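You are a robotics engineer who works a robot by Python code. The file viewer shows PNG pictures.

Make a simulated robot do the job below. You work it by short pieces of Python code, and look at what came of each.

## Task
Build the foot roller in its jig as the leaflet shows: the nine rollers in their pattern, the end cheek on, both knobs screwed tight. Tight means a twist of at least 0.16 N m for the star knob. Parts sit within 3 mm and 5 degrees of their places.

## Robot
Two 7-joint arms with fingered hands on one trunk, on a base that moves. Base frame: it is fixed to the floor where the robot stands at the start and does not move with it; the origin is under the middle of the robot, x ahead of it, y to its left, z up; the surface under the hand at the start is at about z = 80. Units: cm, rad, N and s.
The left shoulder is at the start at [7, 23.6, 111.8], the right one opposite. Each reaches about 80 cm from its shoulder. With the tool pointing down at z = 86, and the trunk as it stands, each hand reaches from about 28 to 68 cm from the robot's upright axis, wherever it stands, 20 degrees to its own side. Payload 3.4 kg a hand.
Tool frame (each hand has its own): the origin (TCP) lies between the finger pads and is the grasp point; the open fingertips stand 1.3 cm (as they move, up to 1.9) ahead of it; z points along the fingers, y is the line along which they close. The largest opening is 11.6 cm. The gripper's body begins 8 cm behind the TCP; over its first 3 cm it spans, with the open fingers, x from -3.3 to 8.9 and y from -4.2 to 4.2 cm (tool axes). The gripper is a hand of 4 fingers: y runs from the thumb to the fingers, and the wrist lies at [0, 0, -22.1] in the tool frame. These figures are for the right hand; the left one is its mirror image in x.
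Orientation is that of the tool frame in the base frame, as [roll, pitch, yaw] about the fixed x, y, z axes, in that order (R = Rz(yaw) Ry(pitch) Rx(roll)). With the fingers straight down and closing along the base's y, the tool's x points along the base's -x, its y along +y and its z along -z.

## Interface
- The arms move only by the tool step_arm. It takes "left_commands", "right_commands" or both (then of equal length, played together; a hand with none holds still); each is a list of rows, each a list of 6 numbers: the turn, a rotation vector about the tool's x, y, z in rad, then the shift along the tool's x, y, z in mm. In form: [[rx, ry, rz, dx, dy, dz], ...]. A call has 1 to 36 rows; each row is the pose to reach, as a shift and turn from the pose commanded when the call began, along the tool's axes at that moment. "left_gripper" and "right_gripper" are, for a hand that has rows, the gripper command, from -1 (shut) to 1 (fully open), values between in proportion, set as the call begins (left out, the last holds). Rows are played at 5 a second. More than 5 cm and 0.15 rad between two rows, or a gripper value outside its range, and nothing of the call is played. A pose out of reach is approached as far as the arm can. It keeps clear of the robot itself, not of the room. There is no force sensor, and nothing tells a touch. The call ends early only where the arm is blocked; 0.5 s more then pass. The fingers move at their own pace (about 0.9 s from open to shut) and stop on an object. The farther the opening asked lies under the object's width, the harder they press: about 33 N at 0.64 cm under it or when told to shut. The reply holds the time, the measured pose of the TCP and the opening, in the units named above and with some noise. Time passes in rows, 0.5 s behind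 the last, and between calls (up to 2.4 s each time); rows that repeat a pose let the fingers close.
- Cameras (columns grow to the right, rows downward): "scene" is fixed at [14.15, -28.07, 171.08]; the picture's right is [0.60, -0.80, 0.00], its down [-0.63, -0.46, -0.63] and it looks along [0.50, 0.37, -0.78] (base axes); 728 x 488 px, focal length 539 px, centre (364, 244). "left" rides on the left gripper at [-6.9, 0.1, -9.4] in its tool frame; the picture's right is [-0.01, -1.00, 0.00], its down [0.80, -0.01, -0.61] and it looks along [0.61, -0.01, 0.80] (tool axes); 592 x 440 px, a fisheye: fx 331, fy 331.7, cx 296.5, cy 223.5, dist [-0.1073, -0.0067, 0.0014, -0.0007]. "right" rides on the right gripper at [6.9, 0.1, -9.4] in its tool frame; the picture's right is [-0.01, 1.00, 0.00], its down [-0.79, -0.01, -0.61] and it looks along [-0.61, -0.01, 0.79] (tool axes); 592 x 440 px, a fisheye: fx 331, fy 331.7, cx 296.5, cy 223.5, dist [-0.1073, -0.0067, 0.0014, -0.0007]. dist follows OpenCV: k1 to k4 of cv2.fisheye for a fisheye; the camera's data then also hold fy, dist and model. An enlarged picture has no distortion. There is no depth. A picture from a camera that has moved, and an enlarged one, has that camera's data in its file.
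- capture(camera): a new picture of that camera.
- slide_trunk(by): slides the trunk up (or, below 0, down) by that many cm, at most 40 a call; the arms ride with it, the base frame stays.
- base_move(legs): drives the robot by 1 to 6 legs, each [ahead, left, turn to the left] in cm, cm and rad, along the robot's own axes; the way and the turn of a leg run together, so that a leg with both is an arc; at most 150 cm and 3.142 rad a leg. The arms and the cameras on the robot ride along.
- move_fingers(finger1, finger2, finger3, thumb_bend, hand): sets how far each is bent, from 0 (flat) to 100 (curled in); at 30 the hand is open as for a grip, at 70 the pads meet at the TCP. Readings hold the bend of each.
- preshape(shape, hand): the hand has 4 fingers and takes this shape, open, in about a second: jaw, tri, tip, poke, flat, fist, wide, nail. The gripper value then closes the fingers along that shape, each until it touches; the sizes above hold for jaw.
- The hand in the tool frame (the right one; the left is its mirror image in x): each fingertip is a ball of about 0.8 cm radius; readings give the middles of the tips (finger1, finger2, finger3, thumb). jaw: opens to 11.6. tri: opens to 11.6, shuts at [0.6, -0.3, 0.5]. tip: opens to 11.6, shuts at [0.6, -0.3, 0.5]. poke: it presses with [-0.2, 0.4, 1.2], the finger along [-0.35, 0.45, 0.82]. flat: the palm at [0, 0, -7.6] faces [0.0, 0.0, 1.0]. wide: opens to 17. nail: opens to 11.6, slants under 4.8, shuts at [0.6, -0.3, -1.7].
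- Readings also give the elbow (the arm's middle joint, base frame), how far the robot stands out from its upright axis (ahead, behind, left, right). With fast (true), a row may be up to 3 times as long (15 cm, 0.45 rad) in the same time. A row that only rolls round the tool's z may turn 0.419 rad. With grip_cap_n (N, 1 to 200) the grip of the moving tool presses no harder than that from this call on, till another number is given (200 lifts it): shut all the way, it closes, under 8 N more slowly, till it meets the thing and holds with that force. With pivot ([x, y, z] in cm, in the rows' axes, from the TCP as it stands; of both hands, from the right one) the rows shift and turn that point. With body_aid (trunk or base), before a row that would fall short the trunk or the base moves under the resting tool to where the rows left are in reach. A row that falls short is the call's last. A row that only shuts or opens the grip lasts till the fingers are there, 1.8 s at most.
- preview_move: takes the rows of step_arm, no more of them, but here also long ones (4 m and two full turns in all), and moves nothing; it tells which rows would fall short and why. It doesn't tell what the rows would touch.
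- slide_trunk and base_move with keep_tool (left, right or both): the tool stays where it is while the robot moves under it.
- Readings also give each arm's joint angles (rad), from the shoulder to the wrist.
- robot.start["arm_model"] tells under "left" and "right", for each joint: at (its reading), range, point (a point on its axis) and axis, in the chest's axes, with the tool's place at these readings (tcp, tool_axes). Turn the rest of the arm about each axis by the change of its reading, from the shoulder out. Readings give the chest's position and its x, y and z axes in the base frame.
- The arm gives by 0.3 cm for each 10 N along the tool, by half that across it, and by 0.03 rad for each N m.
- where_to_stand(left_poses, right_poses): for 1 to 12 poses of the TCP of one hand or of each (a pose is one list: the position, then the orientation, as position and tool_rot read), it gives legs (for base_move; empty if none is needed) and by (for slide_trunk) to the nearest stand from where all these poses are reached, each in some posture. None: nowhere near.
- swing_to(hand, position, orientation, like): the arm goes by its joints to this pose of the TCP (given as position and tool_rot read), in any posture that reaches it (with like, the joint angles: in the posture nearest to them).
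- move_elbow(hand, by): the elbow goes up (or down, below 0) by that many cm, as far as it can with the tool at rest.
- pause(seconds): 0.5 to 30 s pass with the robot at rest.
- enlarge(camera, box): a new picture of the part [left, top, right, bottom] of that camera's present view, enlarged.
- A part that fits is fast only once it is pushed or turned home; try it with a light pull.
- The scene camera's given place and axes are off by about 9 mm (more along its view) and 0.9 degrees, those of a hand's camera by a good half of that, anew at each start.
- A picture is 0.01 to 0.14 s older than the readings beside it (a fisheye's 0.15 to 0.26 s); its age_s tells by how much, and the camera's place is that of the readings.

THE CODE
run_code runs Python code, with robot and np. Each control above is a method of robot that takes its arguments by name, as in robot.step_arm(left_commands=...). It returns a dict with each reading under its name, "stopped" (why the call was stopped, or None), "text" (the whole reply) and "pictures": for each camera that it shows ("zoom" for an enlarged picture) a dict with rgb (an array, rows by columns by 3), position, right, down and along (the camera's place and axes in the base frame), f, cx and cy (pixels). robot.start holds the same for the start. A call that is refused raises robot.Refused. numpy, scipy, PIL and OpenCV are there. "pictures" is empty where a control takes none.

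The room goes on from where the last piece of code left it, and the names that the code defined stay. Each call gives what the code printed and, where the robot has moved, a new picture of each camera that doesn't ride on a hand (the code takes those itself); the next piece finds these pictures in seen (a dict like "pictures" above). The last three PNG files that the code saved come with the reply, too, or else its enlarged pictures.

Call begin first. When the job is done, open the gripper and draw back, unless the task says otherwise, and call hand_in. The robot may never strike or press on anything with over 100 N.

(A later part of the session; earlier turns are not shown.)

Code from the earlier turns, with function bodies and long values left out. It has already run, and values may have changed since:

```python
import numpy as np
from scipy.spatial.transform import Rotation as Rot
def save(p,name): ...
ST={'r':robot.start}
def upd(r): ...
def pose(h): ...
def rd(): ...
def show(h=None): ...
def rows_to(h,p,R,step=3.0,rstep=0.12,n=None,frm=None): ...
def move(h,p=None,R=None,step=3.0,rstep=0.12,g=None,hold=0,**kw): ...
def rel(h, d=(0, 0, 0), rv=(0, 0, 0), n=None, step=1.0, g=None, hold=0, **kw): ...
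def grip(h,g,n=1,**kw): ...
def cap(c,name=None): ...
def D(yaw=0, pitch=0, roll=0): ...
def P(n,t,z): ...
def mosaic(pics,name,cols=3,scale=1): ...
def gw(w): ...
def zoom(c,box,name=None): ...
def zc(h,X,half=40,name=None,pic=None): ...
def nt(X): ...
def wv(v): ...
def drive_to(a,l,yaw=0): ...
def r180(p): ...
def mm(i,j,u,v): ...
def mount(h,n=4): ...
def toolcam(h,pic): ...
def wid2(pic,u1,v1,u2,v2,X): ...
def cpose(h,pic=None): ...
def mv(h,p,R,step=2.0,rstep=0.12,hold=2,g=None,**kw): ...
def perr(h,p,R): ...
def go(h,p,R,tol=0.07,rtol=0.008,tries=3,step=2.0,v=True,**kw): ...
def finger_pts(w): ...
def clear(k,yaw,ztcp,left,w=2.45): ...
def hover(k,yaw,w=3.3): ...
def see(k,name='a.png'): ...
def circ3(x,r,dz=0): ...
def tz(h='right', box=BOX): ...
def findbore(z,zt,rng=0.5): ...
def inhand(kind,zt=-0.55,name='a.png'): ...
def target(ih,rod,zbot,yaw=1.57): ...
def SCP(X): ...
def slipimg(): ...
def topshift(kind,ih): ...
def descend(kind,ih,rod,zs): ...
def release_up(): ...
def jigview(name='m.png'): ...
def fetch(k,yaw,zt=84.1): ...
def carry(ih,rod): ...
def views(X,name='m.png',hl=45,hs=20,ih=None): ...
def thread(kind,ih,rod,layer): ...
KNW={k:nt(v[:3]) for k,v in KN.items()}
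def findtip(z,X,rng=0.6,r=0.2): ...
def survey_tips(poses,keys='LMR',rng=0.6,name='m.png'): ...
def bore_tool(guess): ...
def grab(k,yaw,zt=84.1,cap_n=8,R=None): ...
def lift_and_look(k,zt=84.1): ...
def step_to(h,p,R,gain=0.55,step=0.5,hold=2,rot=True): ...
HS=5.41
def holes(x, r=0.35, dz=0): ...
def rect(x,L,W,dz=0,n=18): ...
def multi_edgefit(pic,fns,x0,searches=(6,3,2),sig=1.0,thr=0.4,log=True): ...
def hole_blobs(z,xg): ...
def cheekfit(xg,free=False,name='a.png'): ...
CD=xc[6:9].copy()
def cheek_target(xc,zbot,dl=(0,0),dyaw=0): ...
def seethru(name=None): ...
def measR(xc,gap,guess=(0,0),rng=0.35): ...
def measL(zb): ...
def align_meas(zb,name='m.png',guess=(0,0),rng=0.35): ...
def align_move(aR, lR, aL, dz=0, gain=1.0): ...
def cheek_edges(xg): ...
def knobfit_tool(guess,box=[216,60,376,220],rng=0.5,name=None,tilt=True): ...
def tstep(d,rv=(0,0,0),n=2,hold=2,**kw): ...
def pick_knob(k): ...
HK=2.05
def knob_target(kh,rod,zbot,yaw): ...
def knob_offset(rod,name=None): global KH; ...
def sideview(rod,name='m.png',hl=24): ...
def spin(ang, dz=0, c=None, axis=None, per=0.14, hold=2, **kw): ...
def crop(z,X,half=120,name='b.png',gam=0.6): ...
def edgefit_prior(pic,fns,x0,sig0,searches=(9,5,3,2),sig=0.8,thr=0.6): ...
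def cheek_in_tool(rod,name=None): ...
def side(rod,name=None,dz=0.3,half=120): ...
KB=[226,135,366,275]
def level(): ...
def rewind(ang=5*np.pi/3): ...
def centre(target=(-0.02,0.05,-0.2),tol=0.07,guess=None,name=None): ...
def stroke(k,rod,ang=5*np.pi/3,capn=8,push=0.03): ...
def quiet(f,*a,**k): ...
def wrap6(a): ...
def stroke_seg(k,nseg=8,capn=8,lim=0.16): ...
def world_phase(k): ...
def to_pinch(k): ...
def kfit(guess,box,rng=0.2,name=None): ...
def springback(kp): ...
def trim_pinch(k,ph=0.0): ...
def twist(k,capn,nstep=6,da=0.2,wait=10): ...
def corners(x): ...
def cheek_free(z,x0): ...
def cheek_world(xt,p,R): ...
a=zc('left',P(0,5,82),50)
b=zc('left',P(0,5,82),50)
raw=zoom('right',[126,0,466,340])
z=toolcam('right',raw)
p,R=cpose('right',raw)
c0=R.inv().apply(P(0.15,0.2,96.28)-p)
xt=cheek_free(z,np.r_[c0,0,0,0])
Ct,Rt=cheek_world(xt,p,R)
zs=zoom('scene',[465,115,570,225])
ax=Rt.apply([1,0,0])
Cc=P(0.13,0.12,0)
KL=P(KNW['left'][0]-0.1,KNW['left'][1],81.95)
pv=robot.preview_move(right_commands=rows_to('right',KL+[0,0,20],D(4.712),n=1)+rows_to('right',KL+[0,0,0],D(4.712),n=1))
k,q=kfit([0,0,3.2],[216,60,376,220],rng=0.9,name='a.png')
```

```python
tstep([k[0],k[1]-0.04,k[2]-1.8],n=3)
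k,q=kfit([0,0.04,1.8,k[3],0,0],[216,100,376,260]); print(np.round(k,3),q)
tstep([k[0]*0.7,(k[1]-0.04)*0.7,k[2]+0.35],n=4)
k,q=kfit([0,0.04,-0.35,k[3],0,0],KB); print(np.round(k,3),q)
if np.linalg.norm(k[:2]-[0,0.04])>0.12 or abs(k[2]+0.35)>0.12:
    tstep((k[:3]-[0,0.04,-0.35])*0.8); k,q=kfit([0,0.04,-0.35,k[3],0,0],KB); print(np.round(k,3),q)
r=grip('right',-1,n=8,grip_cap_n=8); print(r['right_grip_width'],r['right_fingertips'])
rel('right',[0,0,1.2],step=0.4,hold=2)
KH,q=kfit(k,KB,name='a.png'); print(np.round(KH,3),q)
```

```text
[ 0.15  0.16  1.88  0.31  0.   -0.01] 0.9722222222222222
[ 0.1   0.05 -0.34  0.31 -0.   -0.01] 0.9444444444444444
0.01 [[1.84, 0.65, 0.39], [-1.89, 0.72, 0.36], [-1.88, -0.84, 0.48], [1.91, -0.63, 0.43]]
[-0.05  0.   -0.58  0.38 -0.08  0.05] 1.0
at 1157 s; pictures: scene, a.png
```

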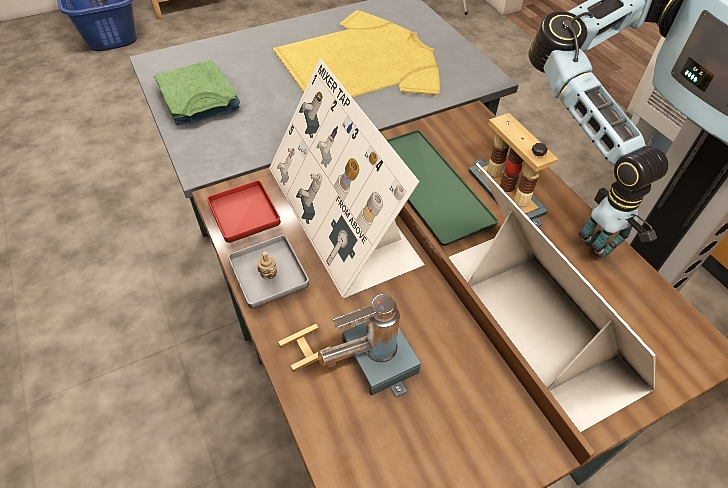

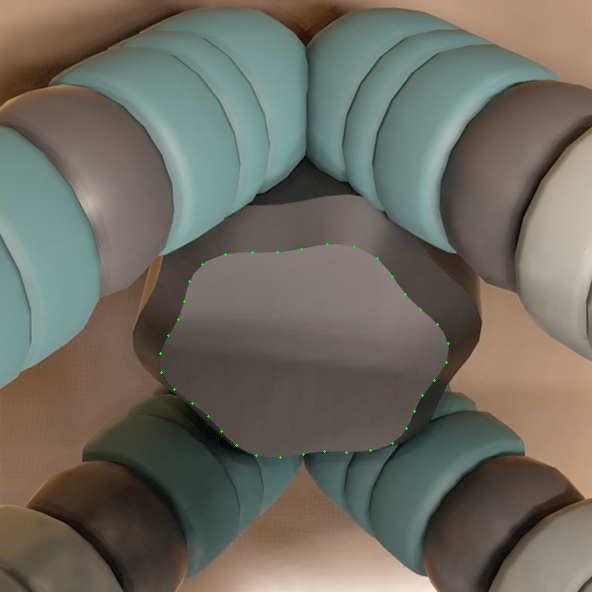

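```python
rel('right',[0,0,-1.3],step=0.3,hold=2); grip('right',gw(1.5),n=3); grip('right',gw(3.4),n=3)
k,q=kfit([0,0,-0.45],KB,rng=0.5); print(np.round(k,3),q)
tgt=np.array([0,0.04,-0.08])
for i in range(3):
    if q<0.8 or (np.linalg.norm(k[:2]-tgt[:2])<0.08 and abs(k[2]-tgt[2])<0.08): break
    tstep((k[:3]-tgt)*0.85); k,q=kfit(np.r_[tgt,k[3],0,0],KB); print(np.round(k,3),q)
r=grip('right',-1,n=8,grip_cap_n=8); print(r['right_grip_width'],r['right_fingertips'])
rel('right',[0,0,1.2],step=0.4,hold=2)
KH,q=kfit(k,KB,name='a.png'); print(np.round(KH,3),q)
```

```text
[ 0.02 -0.03 -0.44  0.47  0.   -0.01] 0.9583333333333334
[-0.03  0.05 -0.2   0.46  0.   -0.01] 0.9722222222222222
[-0.03 -0.01 -0.13  0.46  0.   -0.01] 0.9722222222222222
0.62 [[1.91, 0.96, 0.23], [-1.85, 0.51, 0.16], [-1.84, -0.89, 0.33], [1.97, -0.47, 0.19]]
[-0.02  0.   -0.16  0.34 -0.   -0.  ] 0.9722222222222222
at 1168 s; pictures: scene, a.png
```

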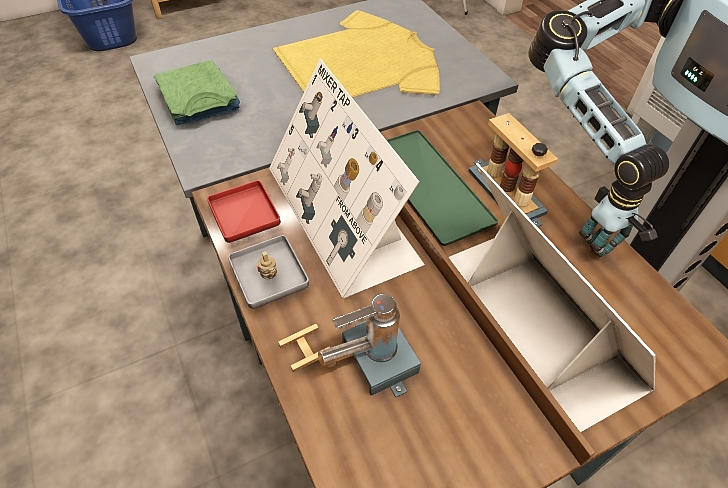

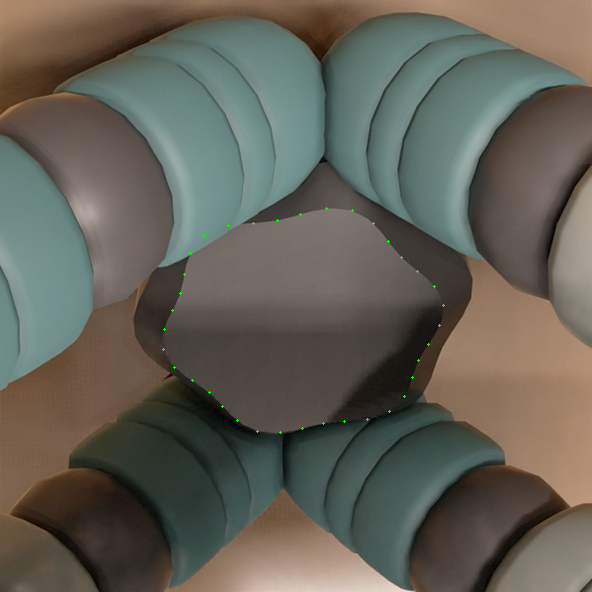

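```python
p,_=cpose('right'); mv('right',np.r_[p[:2],104],None,step=2)
KH,q=kfit(KH,KB); print(np.round(KH,3),q)
r=drive_to(-42,2)
mv('right',P(-1,0,103.5),D(4.712),step=2)
KH,q=kfit(KH,KB); print(np.round(KH,3),q)
go('right',*knob_target(KH,'R',98.0,4.712),step=1,tries=1)
move('left',P(-11,24,100),D(2.0),step=2.5); move('left',P(-10,15,96.5),D(2.15,0.1,-0.2),step=2); rd(); show()
def knob_offset(rod,name=None):
    global KH
    KH,q=kfit(KH,KB); tip,x=cheek_in_tool(rod,name)
    bot=KH[:3]+Rot.from_rotvec([KH[4],KH[5],0]).apply([0,0,HK]); n=Rot.from_rotvec([x[4],x[5],0]).apply([0,0,1]); d=tip-bot; gap=d@n; d=d-gap*n
    print('knob',np.round(KH,3),'offset',d,'gap %.2f'%gap,'rel tilt',np.round(KH[4:]-x[4:],3).tolist()); return d,gap,n
d,gap,n=knob_offset('R','a.png'); mosaic([side('R',dz=0.8,half=160)],'m.png',1,0.6)
```

```text
[-0.   -0.02 -0.12  0.32 -0.01 -0.  ] 0.9444444444444444
base [-42.2    2.54   0.  ] -0.003
[ 0.   -0.02 -0.13  0.32 -0.01 -0.  ] 0.9305555555555556
 go right 1 [0.16 0.2  0.08] [0.002, 0.004, 0.001]
left [ 94.73 -30.59  96.58] [3.118, -0.228, 1.781] w 11.55 q [1.571, 1.112, -1.538, 2.515, -1.613, 1.372, 1.972] elb [92.53, -66.15, 117.59]
right [ 92.16  -8.08 100.03] [-3.122, -0.001, -1.924] w 0.62 q [1.691, 0.562, -1.555, 1.852, -1.435, 1.621, -1.85] elb [112.56, 14.62, 120.42]
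base [129.3, -30.13, 2.781] chest [128.98, -29.73, 117.46] t 1182.0
cheek [5.452, -0.094, 3.842, 0.006, -0.018, -0.006] [0.25 1.  ] tip by picture [ 0.05 -0.14  2.99] by readings [-0.15 -0.09  2.88]
knob [ 0.   -0.02 -0.12  0.32 -0.01  0.  ] offset [ 0.05 -0.17  0.  ] gap 1.06 rel tilt [0.004, 0.007]
at 1182 s; pictures: scene, a.png, m.png
```

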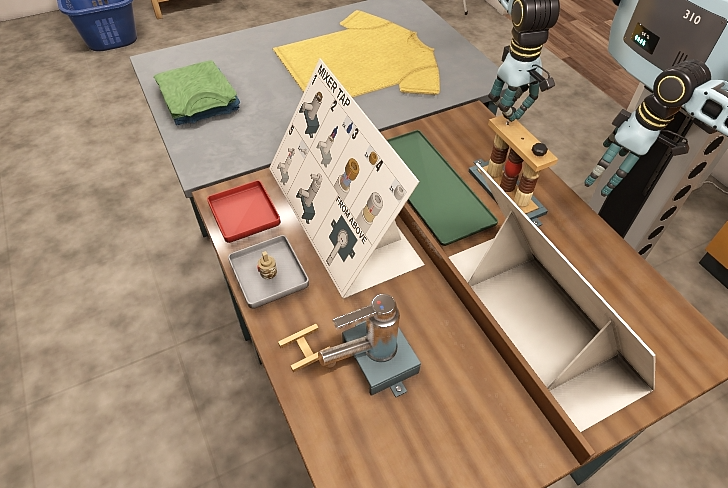

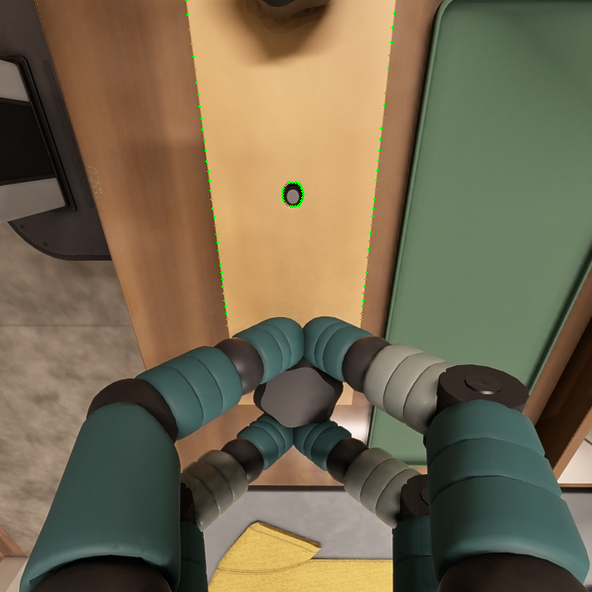

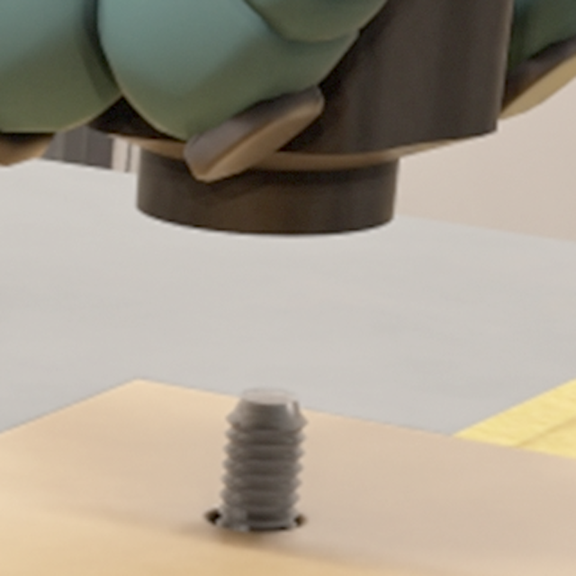

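```python
tstep(d*0.9+n*(gap-0.3)); d,gap,n=knob_offset('R')
for i in range(3):
    if np.linalg.norm(d)<0.06: break
    tstep(d*0.7); d,gap,n=knob_offset('R')
mosaic([side('R',dz=0.4,half=120)],'m.png',1,0.8)
```

```text
cheek [5.158, 0.086, 3.103, 0.006, -0.02, -0.006] [0.27 0.83] tip by picture [-0.25  0.04  2.25] by readings [-0.33  0.13  2.2 ]
knob [-0.   -0.02 -0.12  0.31 -0.01 -0.  ] offset [-0.24  0.02 -0.  ] gap 0.32 rel tilt [0.005, 0.003]
cheek [5.453, 0.083, 3.037, 0.006, -0.018, -0.005] [0.23 1.  ] tip by picture [0.05 0.03 2.19] by readings [-0.04  0.04  2.13]
knob [ 0.01 -0.02 -0.12  0.31 -0.01  0.  ] offset [ 0.04  0.02 -0.  ] gap 0.26 rel tilt [0.004, 0.006]
at 1184 s; pictures: scene, m.png
```

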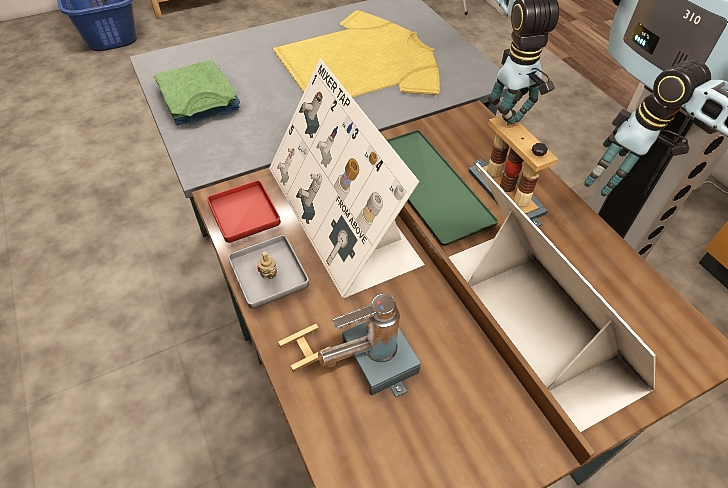

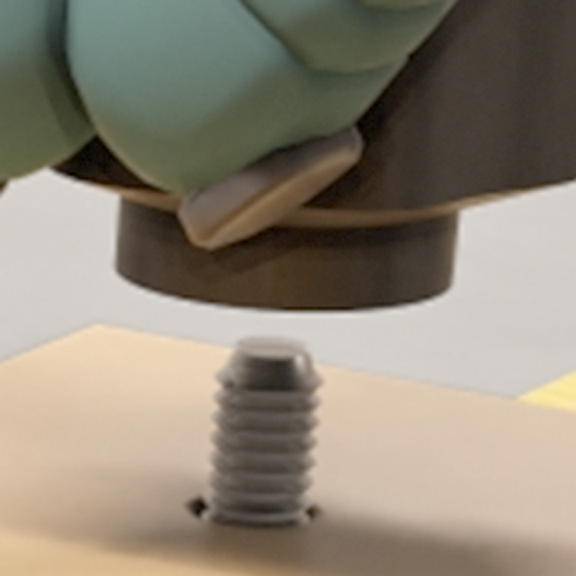

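```python
ims=[]; K0=KH.copy()
for dz in (0.3,0.3,0.22,0.12):
    tstep(n*dz+(d*0.5 if dz==0.3 and not ims else 0)); ims.append(side('R',dz=0.3)); KH,q=kfit(KH,KB); print(dz,np.round(KH-K0,3).tolist(),q,cpose('right')[0][2].round(2))
    if KH[2]-K0[2]<-0.05 or np.abs(KH[4:]-K0[4:]).max()>0.04: break
mosaic(ims,'m.png',4,0.45)
```

```text
0.3 [-0.002, -0.0, 0.004, 0.001, -0.001, -0.003] 0.9305555555555556 99.06
0.3 [-0.002, -0.001, 0.004, 0.001, -0.001, -0.002] 0.9305555555555556 98.71
0.22 [0.012, -0.005, 0.021, 0.001, -0.008, -0.008] 0.9305555555555556 98.41
0.12 [0.009, -0.007, -0.014, -0.001, -0.007, -0.006] 0.9027777777777778 98.38
at 1188 s; pictures: scene, m.png
```

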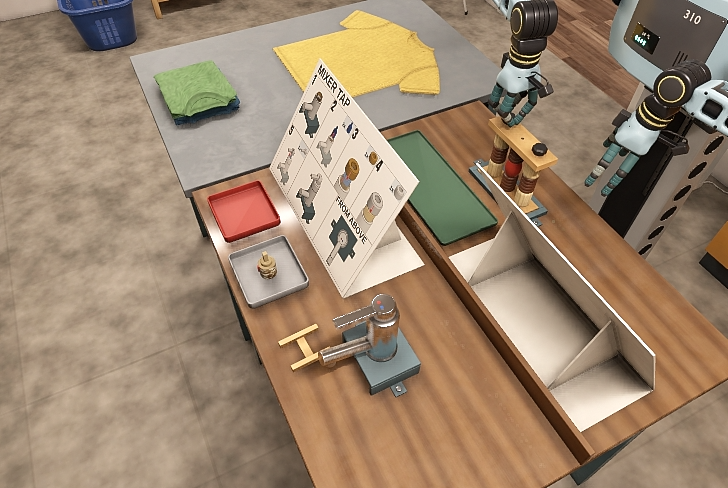

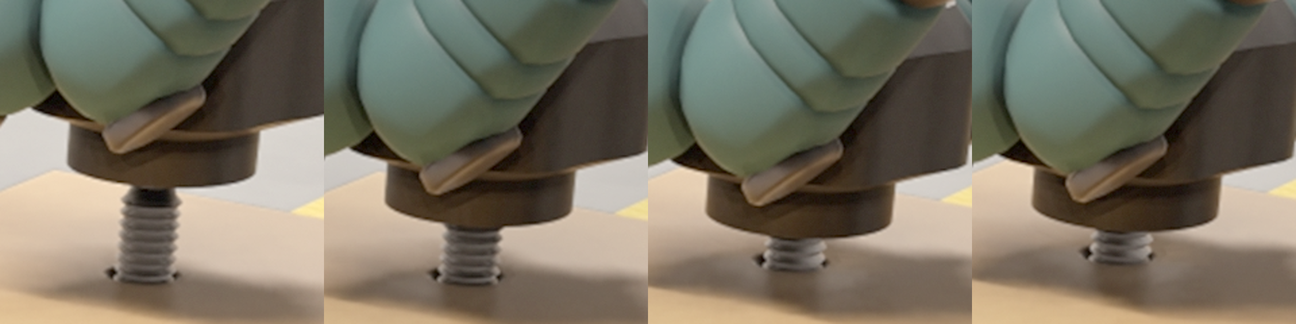

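```python
a=ims[-1]; nn=n/np.linalg.norm(n)
r=spin(4.45,dz=0.07,c=KH[:3]+nn*1.0,axis=nn); KH,q=kfit(KH,KB); print(np.round(KH,3),q,r['right_joint angles'])
b=side('R',dz=0.3)
def centre(guess,target=(-0.02,0.04,-0.2),tol=0.08):
    k,q=kfit(guess,KB,rng=0.3)
    for i in range(3):
        d=k[:3]-np.array(target)
        if q<=0.8 or np.linalg.norm(d)>0.8 or np.hypot(k[4],k[5])>0.05: print('odd fit',k,q); return None
        if np.linalg.norm(d[:2])<tol and abs(d[2])<0.1 and np.hypot(k[4],k[5])<0.014: break
        tstep(d*0.75,rv=[k[4]*0.6,k[5]*0.6,0]); k,q=kfit(np.r_[target,k[3],0,0],KB)
    print('centred',np.round(k,2)); return k
rewind(); k=centre(KH); mosaic([a,b,side('R',dz=0.3)],'m.png',3,0.55)
```

```text
[-0.01 -0.03 -0.11  0.25 -0.02 -0.01] 0.9722222222222222 [1.843, 0.536, -1.758, 1.869, -1.37, 1.482, 2.609]
rewound [1.658, 0.555, -1.557, 1.873, -1.489, 1.625, -2.606]
centred [-0.01  0.07 -0.19  0.31 -0.01 -0.  ]
at 1202 s; pictures: scene, m.png
```

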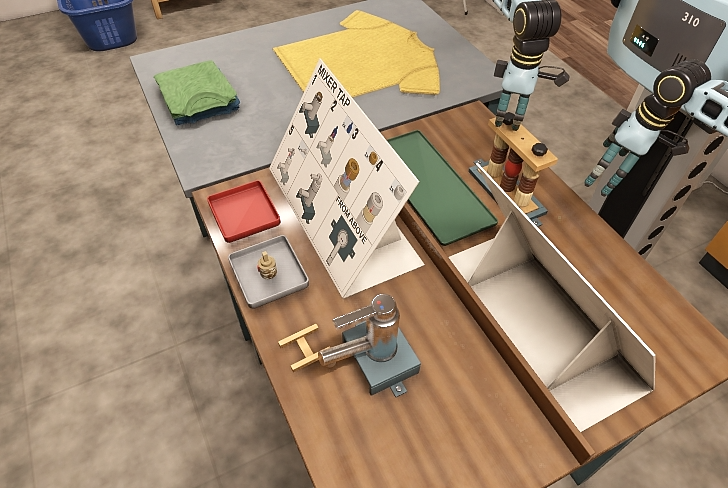

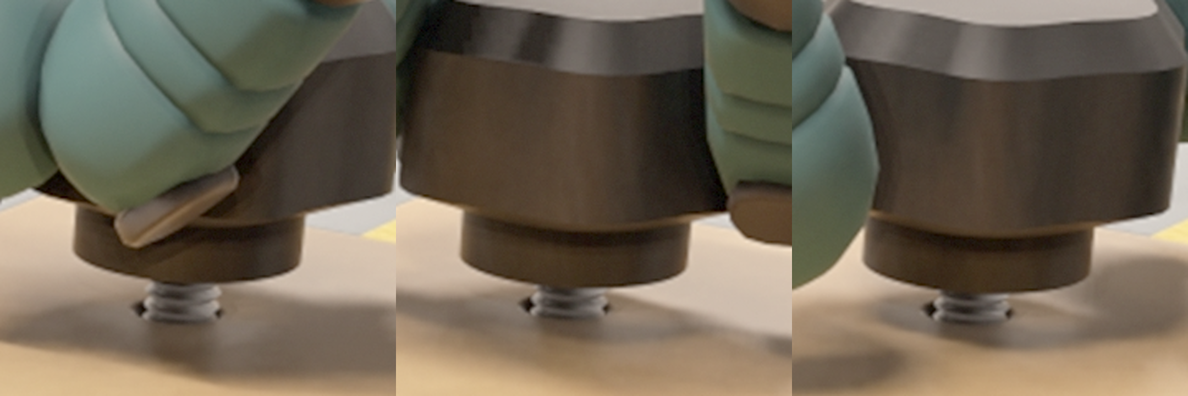

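```python
def stroke2(k,nseg=1,capn=8,lim=0.2,ang=5*np.pi/3):
    r=grip('right',-1,n=5,grip_cap_n=capn); kp,q=kfit(k,KB); seg=ang/nseg; log=[]
    for i in range(nseg):
        r=spin(seg,dz=0.1*seg/(2*np.pi),c=[0,0.02,0.4],per=0.1456,hold=0 if nseg==1 else 1)
        if nseg==1: rd()
        kn,q=kfit(kp,KB); s=wrap6(kn[3]-kp[3]); log.append(round(float(s),3)); kp=kn
        if abs(s)>lim or r['stopped'] or q<=0.8: print('SLIP',log,np.round(kn,2),'q7',r['right_joint angles'][6],r['right_fingertips']); return True,kn
    print('free',log,np.round(kn,2)); return False,kn
ims=[]
for i in range(4):
    seated,k=stroke2(k)
    if seated: break
    rewind(); k=centre(k); ims.append(side('R',dz=0.3))
    if k is None: break
mosaic(ims,'m.png',4,0.42)
```

```text
free [-0.039] [-0.03  0.02 -0.28  0.3  -0.01 -0.01]
rewound [1.66, 0.564, -1.56, 1.883, -1.492, 1.614, -2.611]
centred [-0.08 -0.02 -0.19  0.29  0.    0.  ]
free [-0.028] [-0.09 -0.01 -0.31  0.31 -0.   -0.  ]
rewound [1.653, 0.564, -1.564, 1.883, -1.501, 1.595, -2.615]
centred [-0.01  0.07 -0.24  0.31  0.   -0.  ]
free [-0.025] [-0.01  0.14 -0.34  0.34  0.    0.  ]
rewound [1.656, 0.562, -1.571, 1.885, -1.501, 1.593, -2.604]
centred [-0.05  0.09 -0.26  0.34  0.    0.  ]
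free [-0.029] [-0.02  0.08 -0.36  0.35 -0.01 -0.  ]
rewound [1.644, 0.572, -1.555, 1.894, -1.508, 1.609, -2.611]
centred [-0.01  0.04 -0.22  0.35 -0.    0.  ]
at 1278 s; pictures: scene, m.png
```

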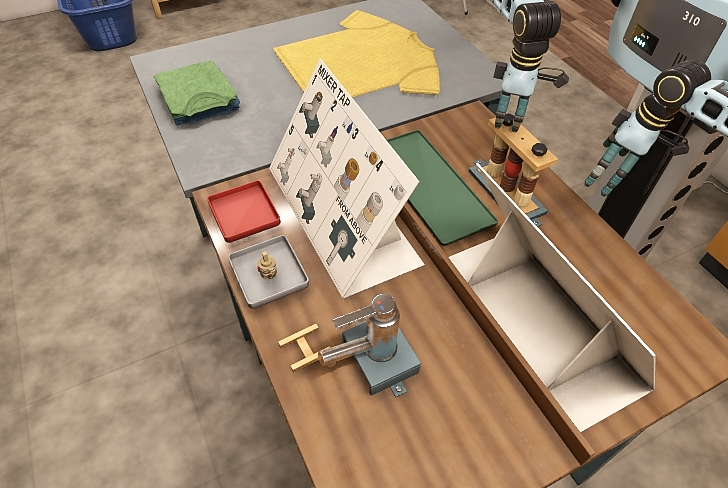

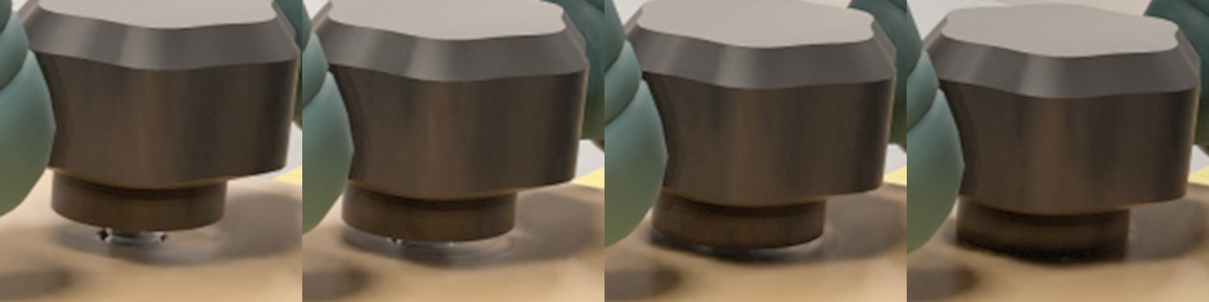

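```python
def yaw_now():
    p,R=cpose('right'); v=R.apply([1,0,0]); v2=pose('right')[1].apply([1,0,0]); return np.arctan2(v[1],v[0]),np.arctan2(v2[1],v2[0])
wrap=lambda a:(a+np.pi)%(2*np.pi)-np.pi
def fine(k,capn,nseg,seg,lim=0.6,regrip=True,cnt_max=1):
    if regrip:
        r=grip('right',-1,n=7,grip_cap_n=capn); print('tips',r['right_fingertips'])
    kp,q=kfit(k,KB); y0=np.array(yaw_now()); tot=0; cnt=0
    for i in range(nseg):
        r=spin(seg,dz=0.1*seg/(2*np.pi)*0.5,c=[0,0.02,0.4],per=0.1,hold=2)
        kn,q=kfit(kp,KB); s=wrap6(kn[3]-kp[3]); kp=kn; tot+=seg+s
        lag=wrap(np.array(yaw_now())-y0+(i+1)*seg)
        print('hand %.2f knob %.2f slip %.3f lag %s'%((i+1)*seg,tot,s,np.round(lag,4).tolist()),np.round(kn,2),[t[1] for t in r['right_fingertips']])
        cnt=cnt+1 if abs(s)>lim*seg else 0
        if cnt>=cnt_max or r['stopped'] or q<=0.8 or np.hypot(kn[4],kn[5])>0.045: break
    return kp,tot
k,tot=fine(k,8,15,0.35); print(ST['r']['right_joint angles'])
```

```text
tips [[1.87, 1.03, 0.41], [-1.97, 0.86, 0.39], [-1.84, -0.95, 0.38], [1.85, -0.79, 0.46]]
hand 0.35 knob 0.31 slip -0.038 lag [-0.0005, -0.0] [-0.02  0.02 -0.27  0.31  0.    0.  ] [0.96, 0.86, -0.85, -0.79]
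hand 0.70 knob 0.65 slip -0.011 lag [-0.002, -0.003] [-0.02  0.04 -0.26  0.3   0.   -0.  ] [0.96, 0.97, -0.85, -0.79]
hand 1.05 knob 0.99 slip -0.006 lag [0.0013, 0.002] [-0.02  0.04 -0.24  0.29  0.   -0.01] [0.96, 0.97, -0.85, -0.79]
hand 1.40 knob 1.33 slip -0.011 lag [-0.0019, -0.002] [-0.03  0.02 -0.23  0.28 -0.   -0.01] [0.96, 1.0, -0.85, -0.79]
hand 1.75 knob 1.68 slip -0.005 lag [-0.0012, -0.002] [-0.03  0.02 -0.22  0.27 -0.01 -0.02] [0.96, 1.0, -0.85, -0.73]
hand 2.10 knob 2.01 slip -0.013 lag [0.0016, 0.0008] [-0.04 -0.02 -0.22  0.26 -0.01 -0.03] [0.8, 1.0, -0.85, -0.85]
hand 2.45 knob 2.35 slip -0.017 lag [0.0051, 0.0038] [-0.03 -0.   -0.23  0.24 -0.01 -0.02] [0.8, 1.0, -0.85, -0.85]
hand 2.80 knob 2.66 slip -0.034 lag [0.0042, 0.0038] [-0.03  0.03 -0.25  0.21 -0.   -0.01] [0.8, 1.0, -0.78, -0.85]
hand 3.15 knob 2.93 slip -0.082 lag [0.0075, 0.0078] [-0.03 -0.04 -0.22  0.13 -0.01 -0.01] [0.72, 1.0, -0.78, -0.7]
hand 3.50 knob 3.21 slip -0.072 lag [0.0119, 0.0108] [-0.02 -0.02 -0.22  0.06 -0.01 -0.  ] [0.56, 1.0, -0.68, -0.7]
hand 3.85 knob 3.46 slip -0.096 lag [0.0078, 0.0048] [-0.    0.03 -0.23 -0.04 -0.01 -0.01] [0.56, 1.0, -0.52, -0.71]
hand 4.20 knob 3.78 slip -0.030 lag [0.0093, 0.0088] [-0.01  0.03 -0.24 -0.07 -0.01  0.  ] [0.54, 1.0, -0.52, -0.71]
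hand 4.55 knob 4.12 slip -0.017 lag [0.0138, 0.0108] [-0.01  0.04 -0.23 -0.09 -0.01 -0.  ] [0.54, 1.0, -0.52, -0.71]
hand 4.90 knob 4.45 slip -0.012 lag [0.0169, 0.0168] [-0.01  0.04 -0.22 -0.1  -0.01 -0.  ] [0.54, 1.0, -0.52, -0.71]
hand 5.25 knob 4.80 slip -0.005 lag [0.0198, 0.0188] [-0.02  0.04 -0.22 -0.1  -0.01 -0.  ] [0.54, 1.0, -0.37, -0.71]
[1.817, 0.55, -1.738, 1.876, -1.384, 1.48, 2.601]
at 1303 s; pictures: scene, 2133_zoom.png, 2136_zoom.png, 2139_zoom.png
```

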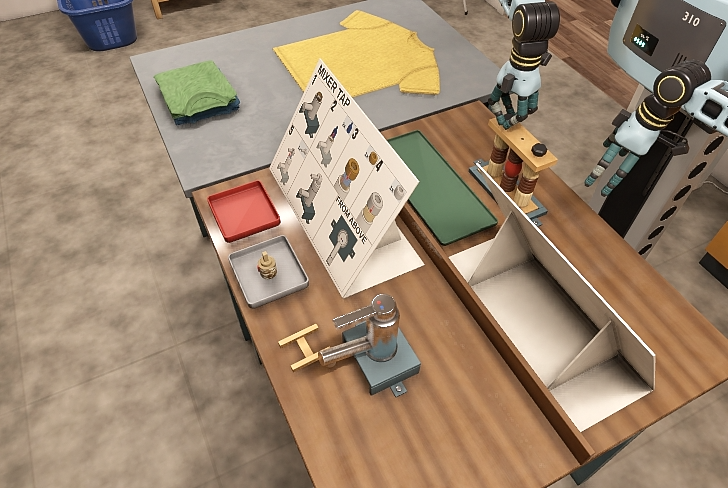

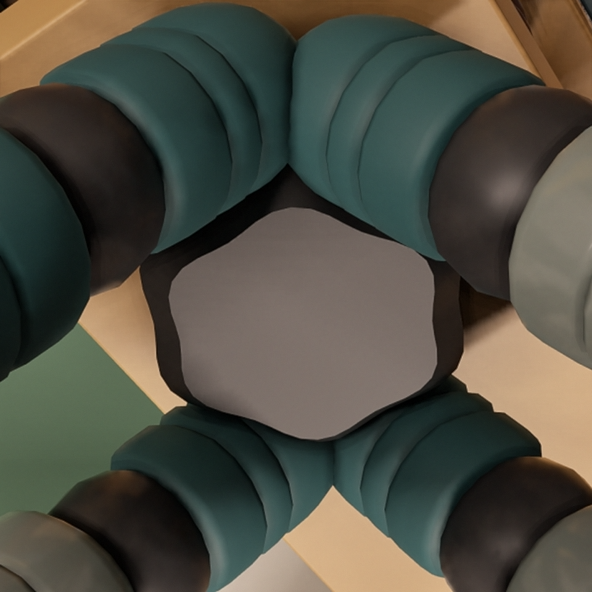

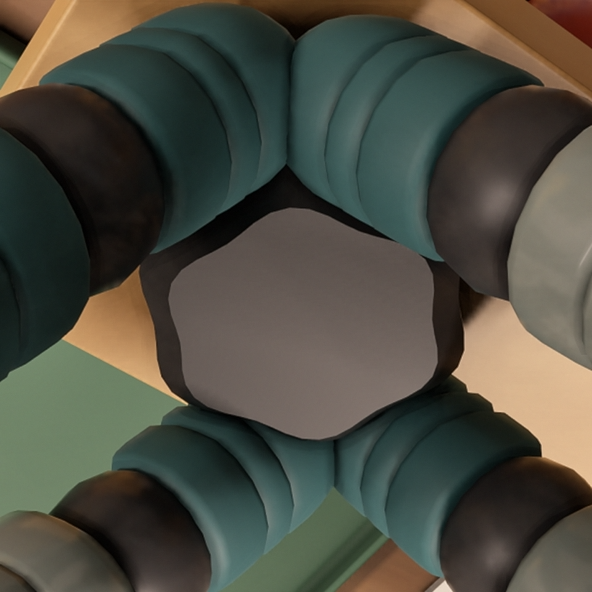

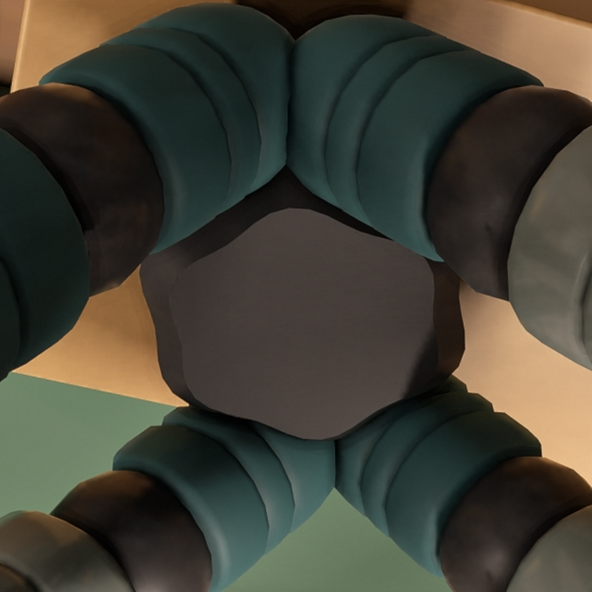

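```python
def springback2(kp):
    y0=np.array(yaw_now()); q0=ST['r']['right_joint angles'][6]
    grip('right',gw(1.8),n=3); r=grip('right',gw(3.0),n=3)
    y1=np.array(yaw_now()); kn,q=kfit(kp,KB)
    print('spring-back yaw',np.round(wrap(y0-y1),4).tolist(),'dq7 %.3f'%(r['right_joint angles'][6]-q0),'knob phase change %.3f'%wrap6(kn[3]-kp[3]),q); return kn
k=springback2(k); WPR=world_phase(k); print('world phase R',WPR)
rel('right',[0,0,5],step=1,hold=1)
upd(robot.step_arm(right_commands=[[0,0,-0.3*i,0,0,0] for i in range(1,15)]))
mv('right',P(0.1,-0.5,103.5),D(4.712),step=1.5,g=gw(3.0),hold=3)
def inspect(name='a.png'):
    raw=zoom('right',[126,0,466,340]); z=toolcam('right',raw); p,R=cpose('right',raw)
    c0=R.inv().apply(P(0.15,0.15,96.3)-p); a=R.inv().apply(wv([0,1,0])); x0=np.r_[c0,np.arctan2(a[1],a[0]),0,0]
    fns=[lambda y,i=i:rect(y,*CD[:2])[i] for i in range(4)]+[lambda y:holes(y,CD[2])[1][::3]]
    x=multi_edgefit(z,fns,x0,searches=(10,5,3,2),sig=0.8,log=False); print(np.round(x[1:],2)); x=x[0]; cheek_world(x,p,R); save(z,name); return x,z
xt,z=inspect()
```

```text
spring-back yaw [0.0192, 0.021] dq7 0.017 knob phase change -0.021 0.8472222222222222
world phase R 0.3726409871952222
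[0.07 0.95]
top centre [ 0.19  0.27 96.22] up [-0.01, 0.0, 1.0] long axis [0.01, 1.0, -0.0]
at 1313 s; pictures: scene, a.png
```

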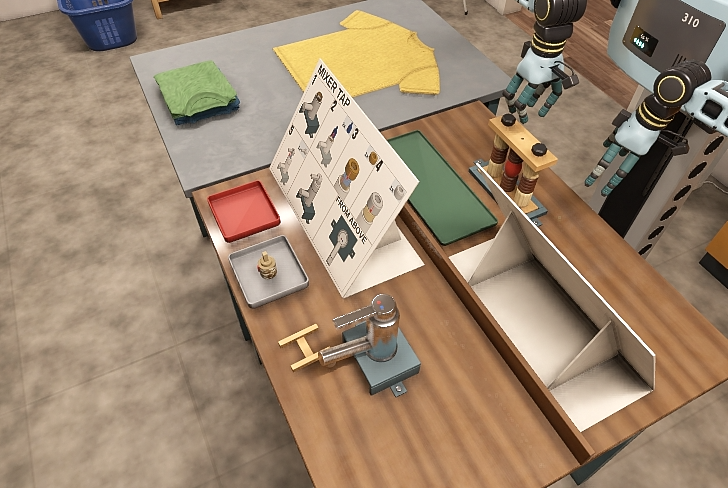

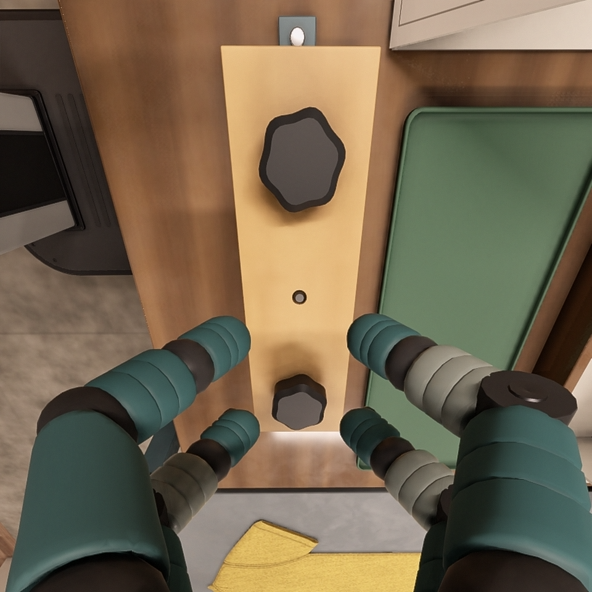

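```python
import inspect as _insp
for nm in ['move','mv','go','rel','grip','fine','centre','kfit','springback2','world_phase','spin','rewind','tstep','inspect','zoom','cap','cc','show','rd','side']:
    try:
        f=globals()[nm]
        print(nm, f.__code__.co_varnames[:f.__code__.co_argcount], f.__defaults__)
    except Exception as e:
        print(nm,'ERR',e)
try:
    show()
except Exception as e:
    print('show',e)
r=robot.enlarge(camera='scene',box=[465,115,570,225])
```

```text
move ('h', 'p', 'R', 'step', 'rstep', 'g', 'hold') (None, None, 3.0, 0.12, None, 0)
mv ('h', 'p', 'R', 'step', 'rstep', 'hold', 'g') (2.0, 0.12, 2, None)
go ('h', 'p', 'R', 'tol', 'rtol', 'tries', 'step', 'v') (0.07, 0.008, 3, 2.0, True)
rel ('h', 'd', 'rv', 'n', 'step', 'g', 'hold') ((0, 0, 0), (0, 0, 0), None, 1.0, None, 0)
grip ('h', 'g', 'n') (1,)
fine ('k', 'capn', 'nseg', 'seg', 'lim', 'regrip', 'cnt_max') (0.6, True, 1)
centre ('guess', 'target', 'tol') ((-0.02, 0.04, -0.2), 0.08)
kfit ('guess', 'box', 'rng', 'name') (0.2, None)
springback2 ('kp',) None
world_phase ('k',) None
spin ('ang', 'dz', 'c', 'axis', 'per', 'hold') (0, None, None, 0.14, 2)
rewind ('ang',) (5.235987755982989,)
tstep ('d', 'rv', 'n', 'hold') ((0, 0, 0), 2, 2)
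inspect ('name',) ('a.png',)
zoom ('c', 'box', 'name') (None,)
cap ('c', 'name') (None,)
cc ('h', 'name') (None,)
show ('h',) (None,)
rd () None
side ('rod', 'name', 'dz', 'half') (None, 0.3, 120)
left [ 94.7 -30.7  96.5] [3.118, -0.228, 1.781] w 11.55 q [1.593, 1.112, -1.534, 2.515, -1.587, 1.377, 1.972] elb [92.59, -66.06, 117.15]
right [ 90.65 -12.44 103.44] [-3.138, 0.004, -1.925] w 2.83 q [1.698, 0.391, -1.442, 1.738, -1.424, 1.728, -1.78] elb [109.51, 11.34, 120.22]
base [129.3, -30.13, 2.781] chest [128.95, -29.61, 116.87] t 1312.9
at 1313 s; pictures: 2154_zoom.png
```

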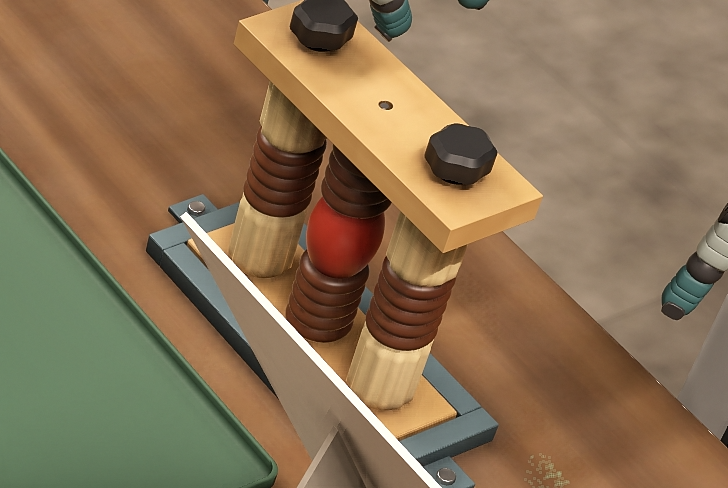

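```python
print(nt(cpose('left')[0]) if 'nt' in globals() else '')
p,R=cpose('left'); print(np.round(R.as_euler('xyz'),3), np.round(D(2.0).as_euler('xyz'),3))
r=move('left',P(-12,20,100),R); print(r['stopped'])
r=move('left',P(-12,26,102),D(2.0)); print(r['stopped'])
r=mv('right',P(0.2,5.65,103.5),D(4.712)); print(r['stopped'])
show()
cap('right','a.png')
```

```text
[-10.    15.11  96.77]
[ 3.12 -0.23  1.78] [-3.14  0.    1.64]
None
None
None
left [ 93.03 -41.31 101.82] [-3.14, 0.001, 1.649] w 11.55 q [1.745, 1.361, -1.435, 2.503, -1.304, 1.723, 1.599] elb [97.55, -71.17, 118.71]
right [ 88.31 -18.18 103.41] [-3.138, 0.004, -1.927] w 2.83 q [1.707, 0.173, -1.452, 1.548, -1.438, 1.717, -1.754] elb [106.33, 6.37, 120.63]
base [129.3, -30.13, 2.781] chest [129.01, -29.64, 116.83] t 1316.5
at 1317 s; pictures: scene, a.png
```

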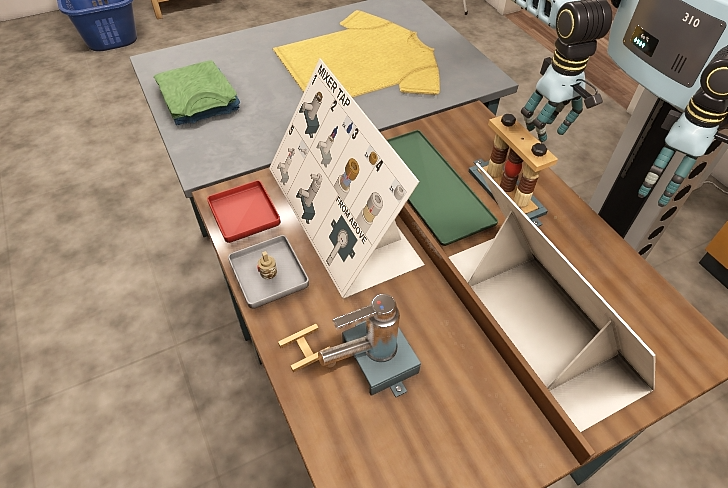

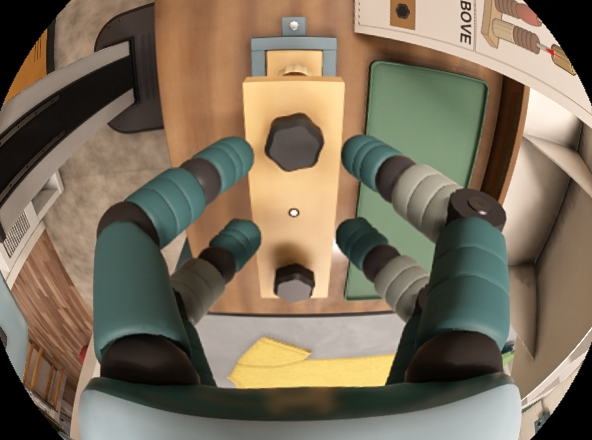

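```python
r=mv('right',P(0.2,5.65,100.5),D(4.712),step=1.0); print(r['stopped'])
k,q=kfit([0,0,2.2],[206,85,386,265],rng=0.4,name='a.png'); print(np.round(k,2),q, world_phase(k))
p,R=cpose('right'); print(np.round(nt(p+R.apply(k[:3])),2))
```

```text
None
[ 0.    0.05  2.23  0.32  0.06 -0.05] 0.8194444444444444 0.20367663944322179
[ 0.18  5.62 98.23]
at 1318 s; pictures: scene, a.png
```

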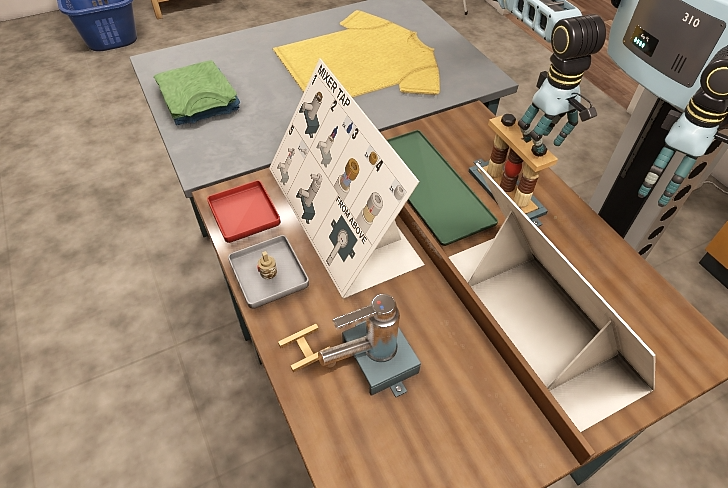

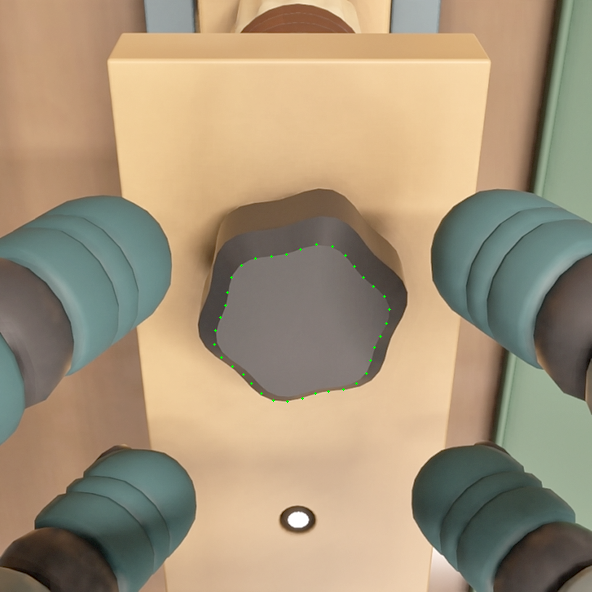

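```python
r=mv('right',P(0.2,5.63,99.2),D(4.712),step=0.7); print(r['stopped'])
k,q=kfit([0,0,0.95],KB,rng=0.3); print(np.round(k,2),q, world_phase(k))
r=mv('right',P(0.2,5.63,98.2),D(4.712),step=0.5); print(r['stopped'])
k,q=kfit([0,0.03,-0.05,k[3],0,0],KB,rng=0.3,name='a.png'); print(np.round(k,2),q, world_phase(k))
p,R=cpose('right'); print(np.round(nt(p+R.apply(k[:3])),2)); print(r['right_fingertips'])
```

```text
None
[ 0.11  0.05  1.07  0.28 -0.04 -0.  ] 0.8194444444444444 0.23888443679729765
None
[-0.04  0.15  0.08  0.3  -0.01 -0.02] 0.9305555555555556 0.22830166389292839
[ 0.24  5.7  98.06]
[[1.97, 2.3, 0.49], [-1.89, 2.34, 0.49], [-1.88, -2.31, 0.5], [1.82, -2.31, 0.52]]
at 1320 s; pictures: scene, a.png
```

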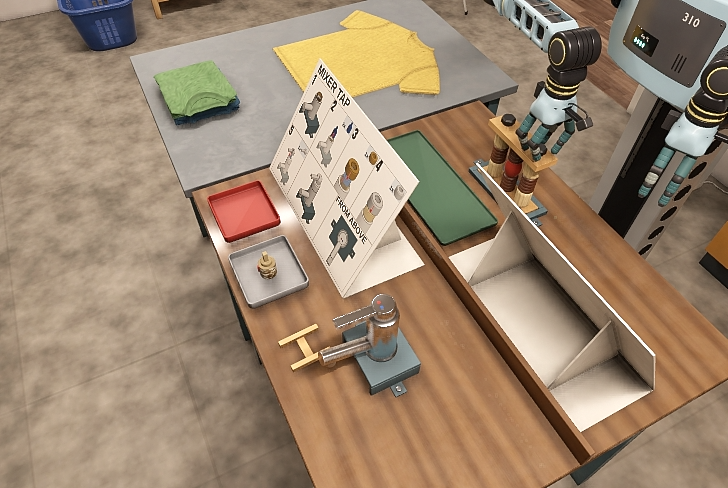

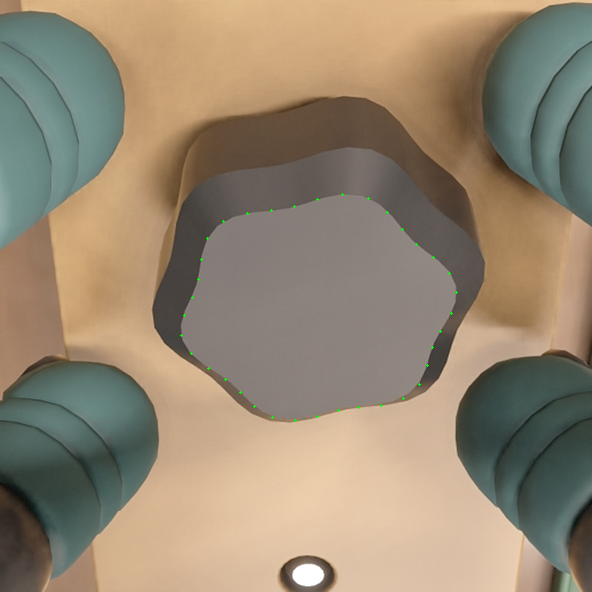

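```python
k=centre(k)
print(world_phase(k) if k is not None else None)
p,R=cpose('right'); print(np.round(nt(p),2), np.round(nt(p+R.apply(k[:3])),2))
kfit(k,KB,name='a.png')
```

```text
centred [-0.01  0.03 -0.23  0.3  -0.   -0.01]
0.22591734458765977
[ 0.16  5.63 97.93] [ 0.19  5.63 98.16]
at 1321 s; pictures: scene, a.png
```

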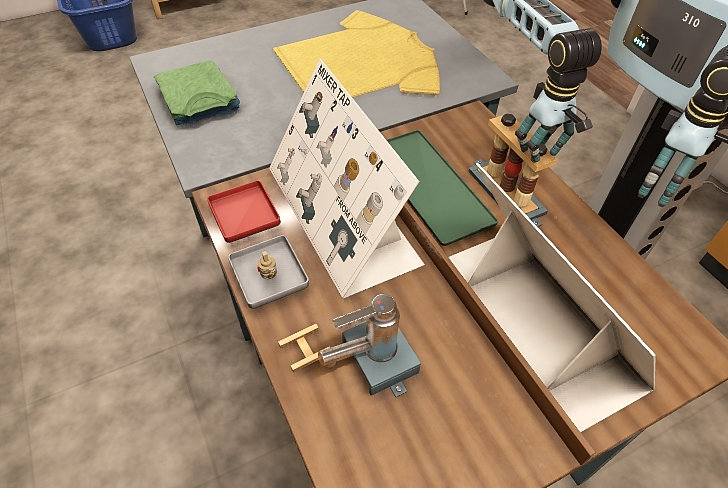

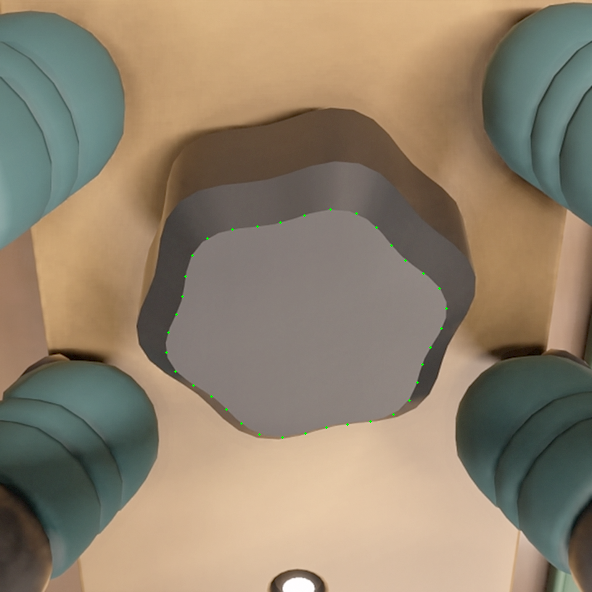

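```python
k,tot=fine(k,8,3,0.1,lim=2.0)
print(tot, world_phase(k))
kfit(k,KB,name='a.png')
```

```text
tips [[1.88, 0.98, 0.47], [-1.93, 0.9, 0.47], [-1.94, -0.79, 0.45], [1.92, -0.58, 0.51]]
hand 0.10 knob 0.00 slip -0.096 lag [0.0015, 0.0] [-0.05  0.14 -0.35  0.21  0.01  0.  ] [0.95, 1.04, -0.72, -0.75]
hand 0.20 knob 0.01 slip -0.096 lag [0.0035, 0.002] [-0.05  0.03 -0.35  0.11  0.01  0.01] [0.73, 1.04, -0.72, -0.47]
hand 0.30 knob 0.02 slip -0.088 lag [0.0061, 0.006] [-0.02  0.08 -0.39  0.02  0.01  0.01] [0.73, 0.82, -0.5, -0.53]
0.020566030164751198 0.20987876089369506
at 1327 s; pictures: scene, a.png
```

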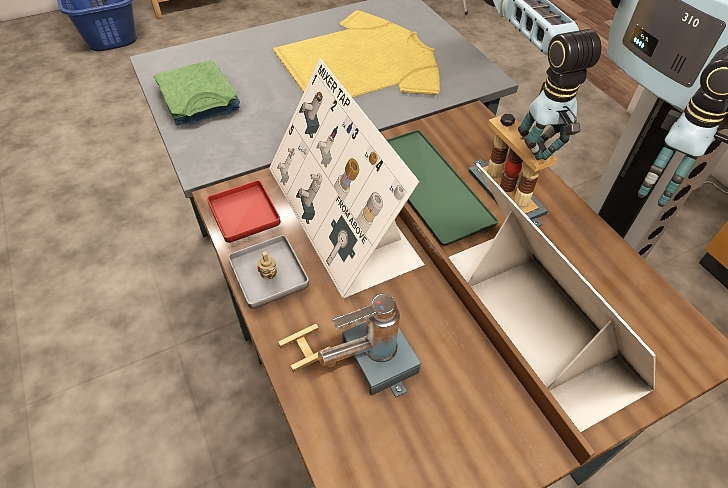

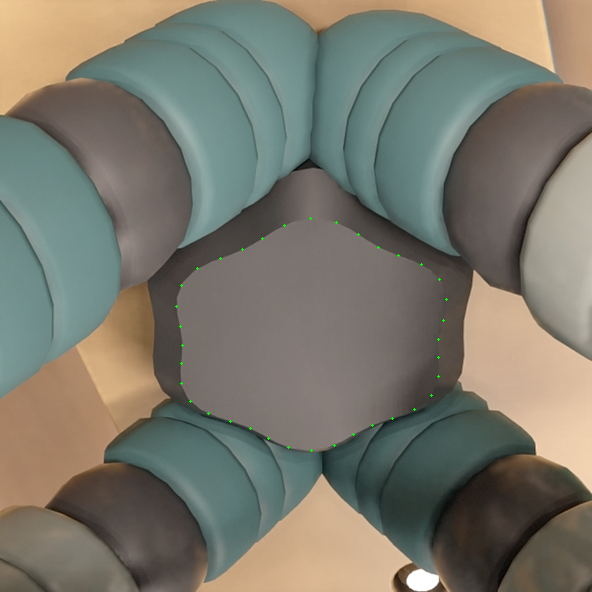

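```python
k,tot=fine(k,8,2,0.1,lim=2.0,regrip=False)
print(tot, world_phase(k))
kfit(k,KB,name='a.png')
```

```text
hand 0.10 knob 0.01 slip -0.093 lag [-0.0009, -0.001] [-0.03  0.16 -0.39 -0.07  0.02  0.  ] [0.62, 0.93, -0.39, -0.53]
hand 0.20 knob 0.06 slip -0.047 lag [0.0055, 0.005] [-0.03  0.14 -0.4  -0.12  0.02  0.  ] [0.62, 0.93, -0.27, -0.47]
0.06004867072273862 0.1568053064317697
at 1328 s; pictures: scene, a.png
```

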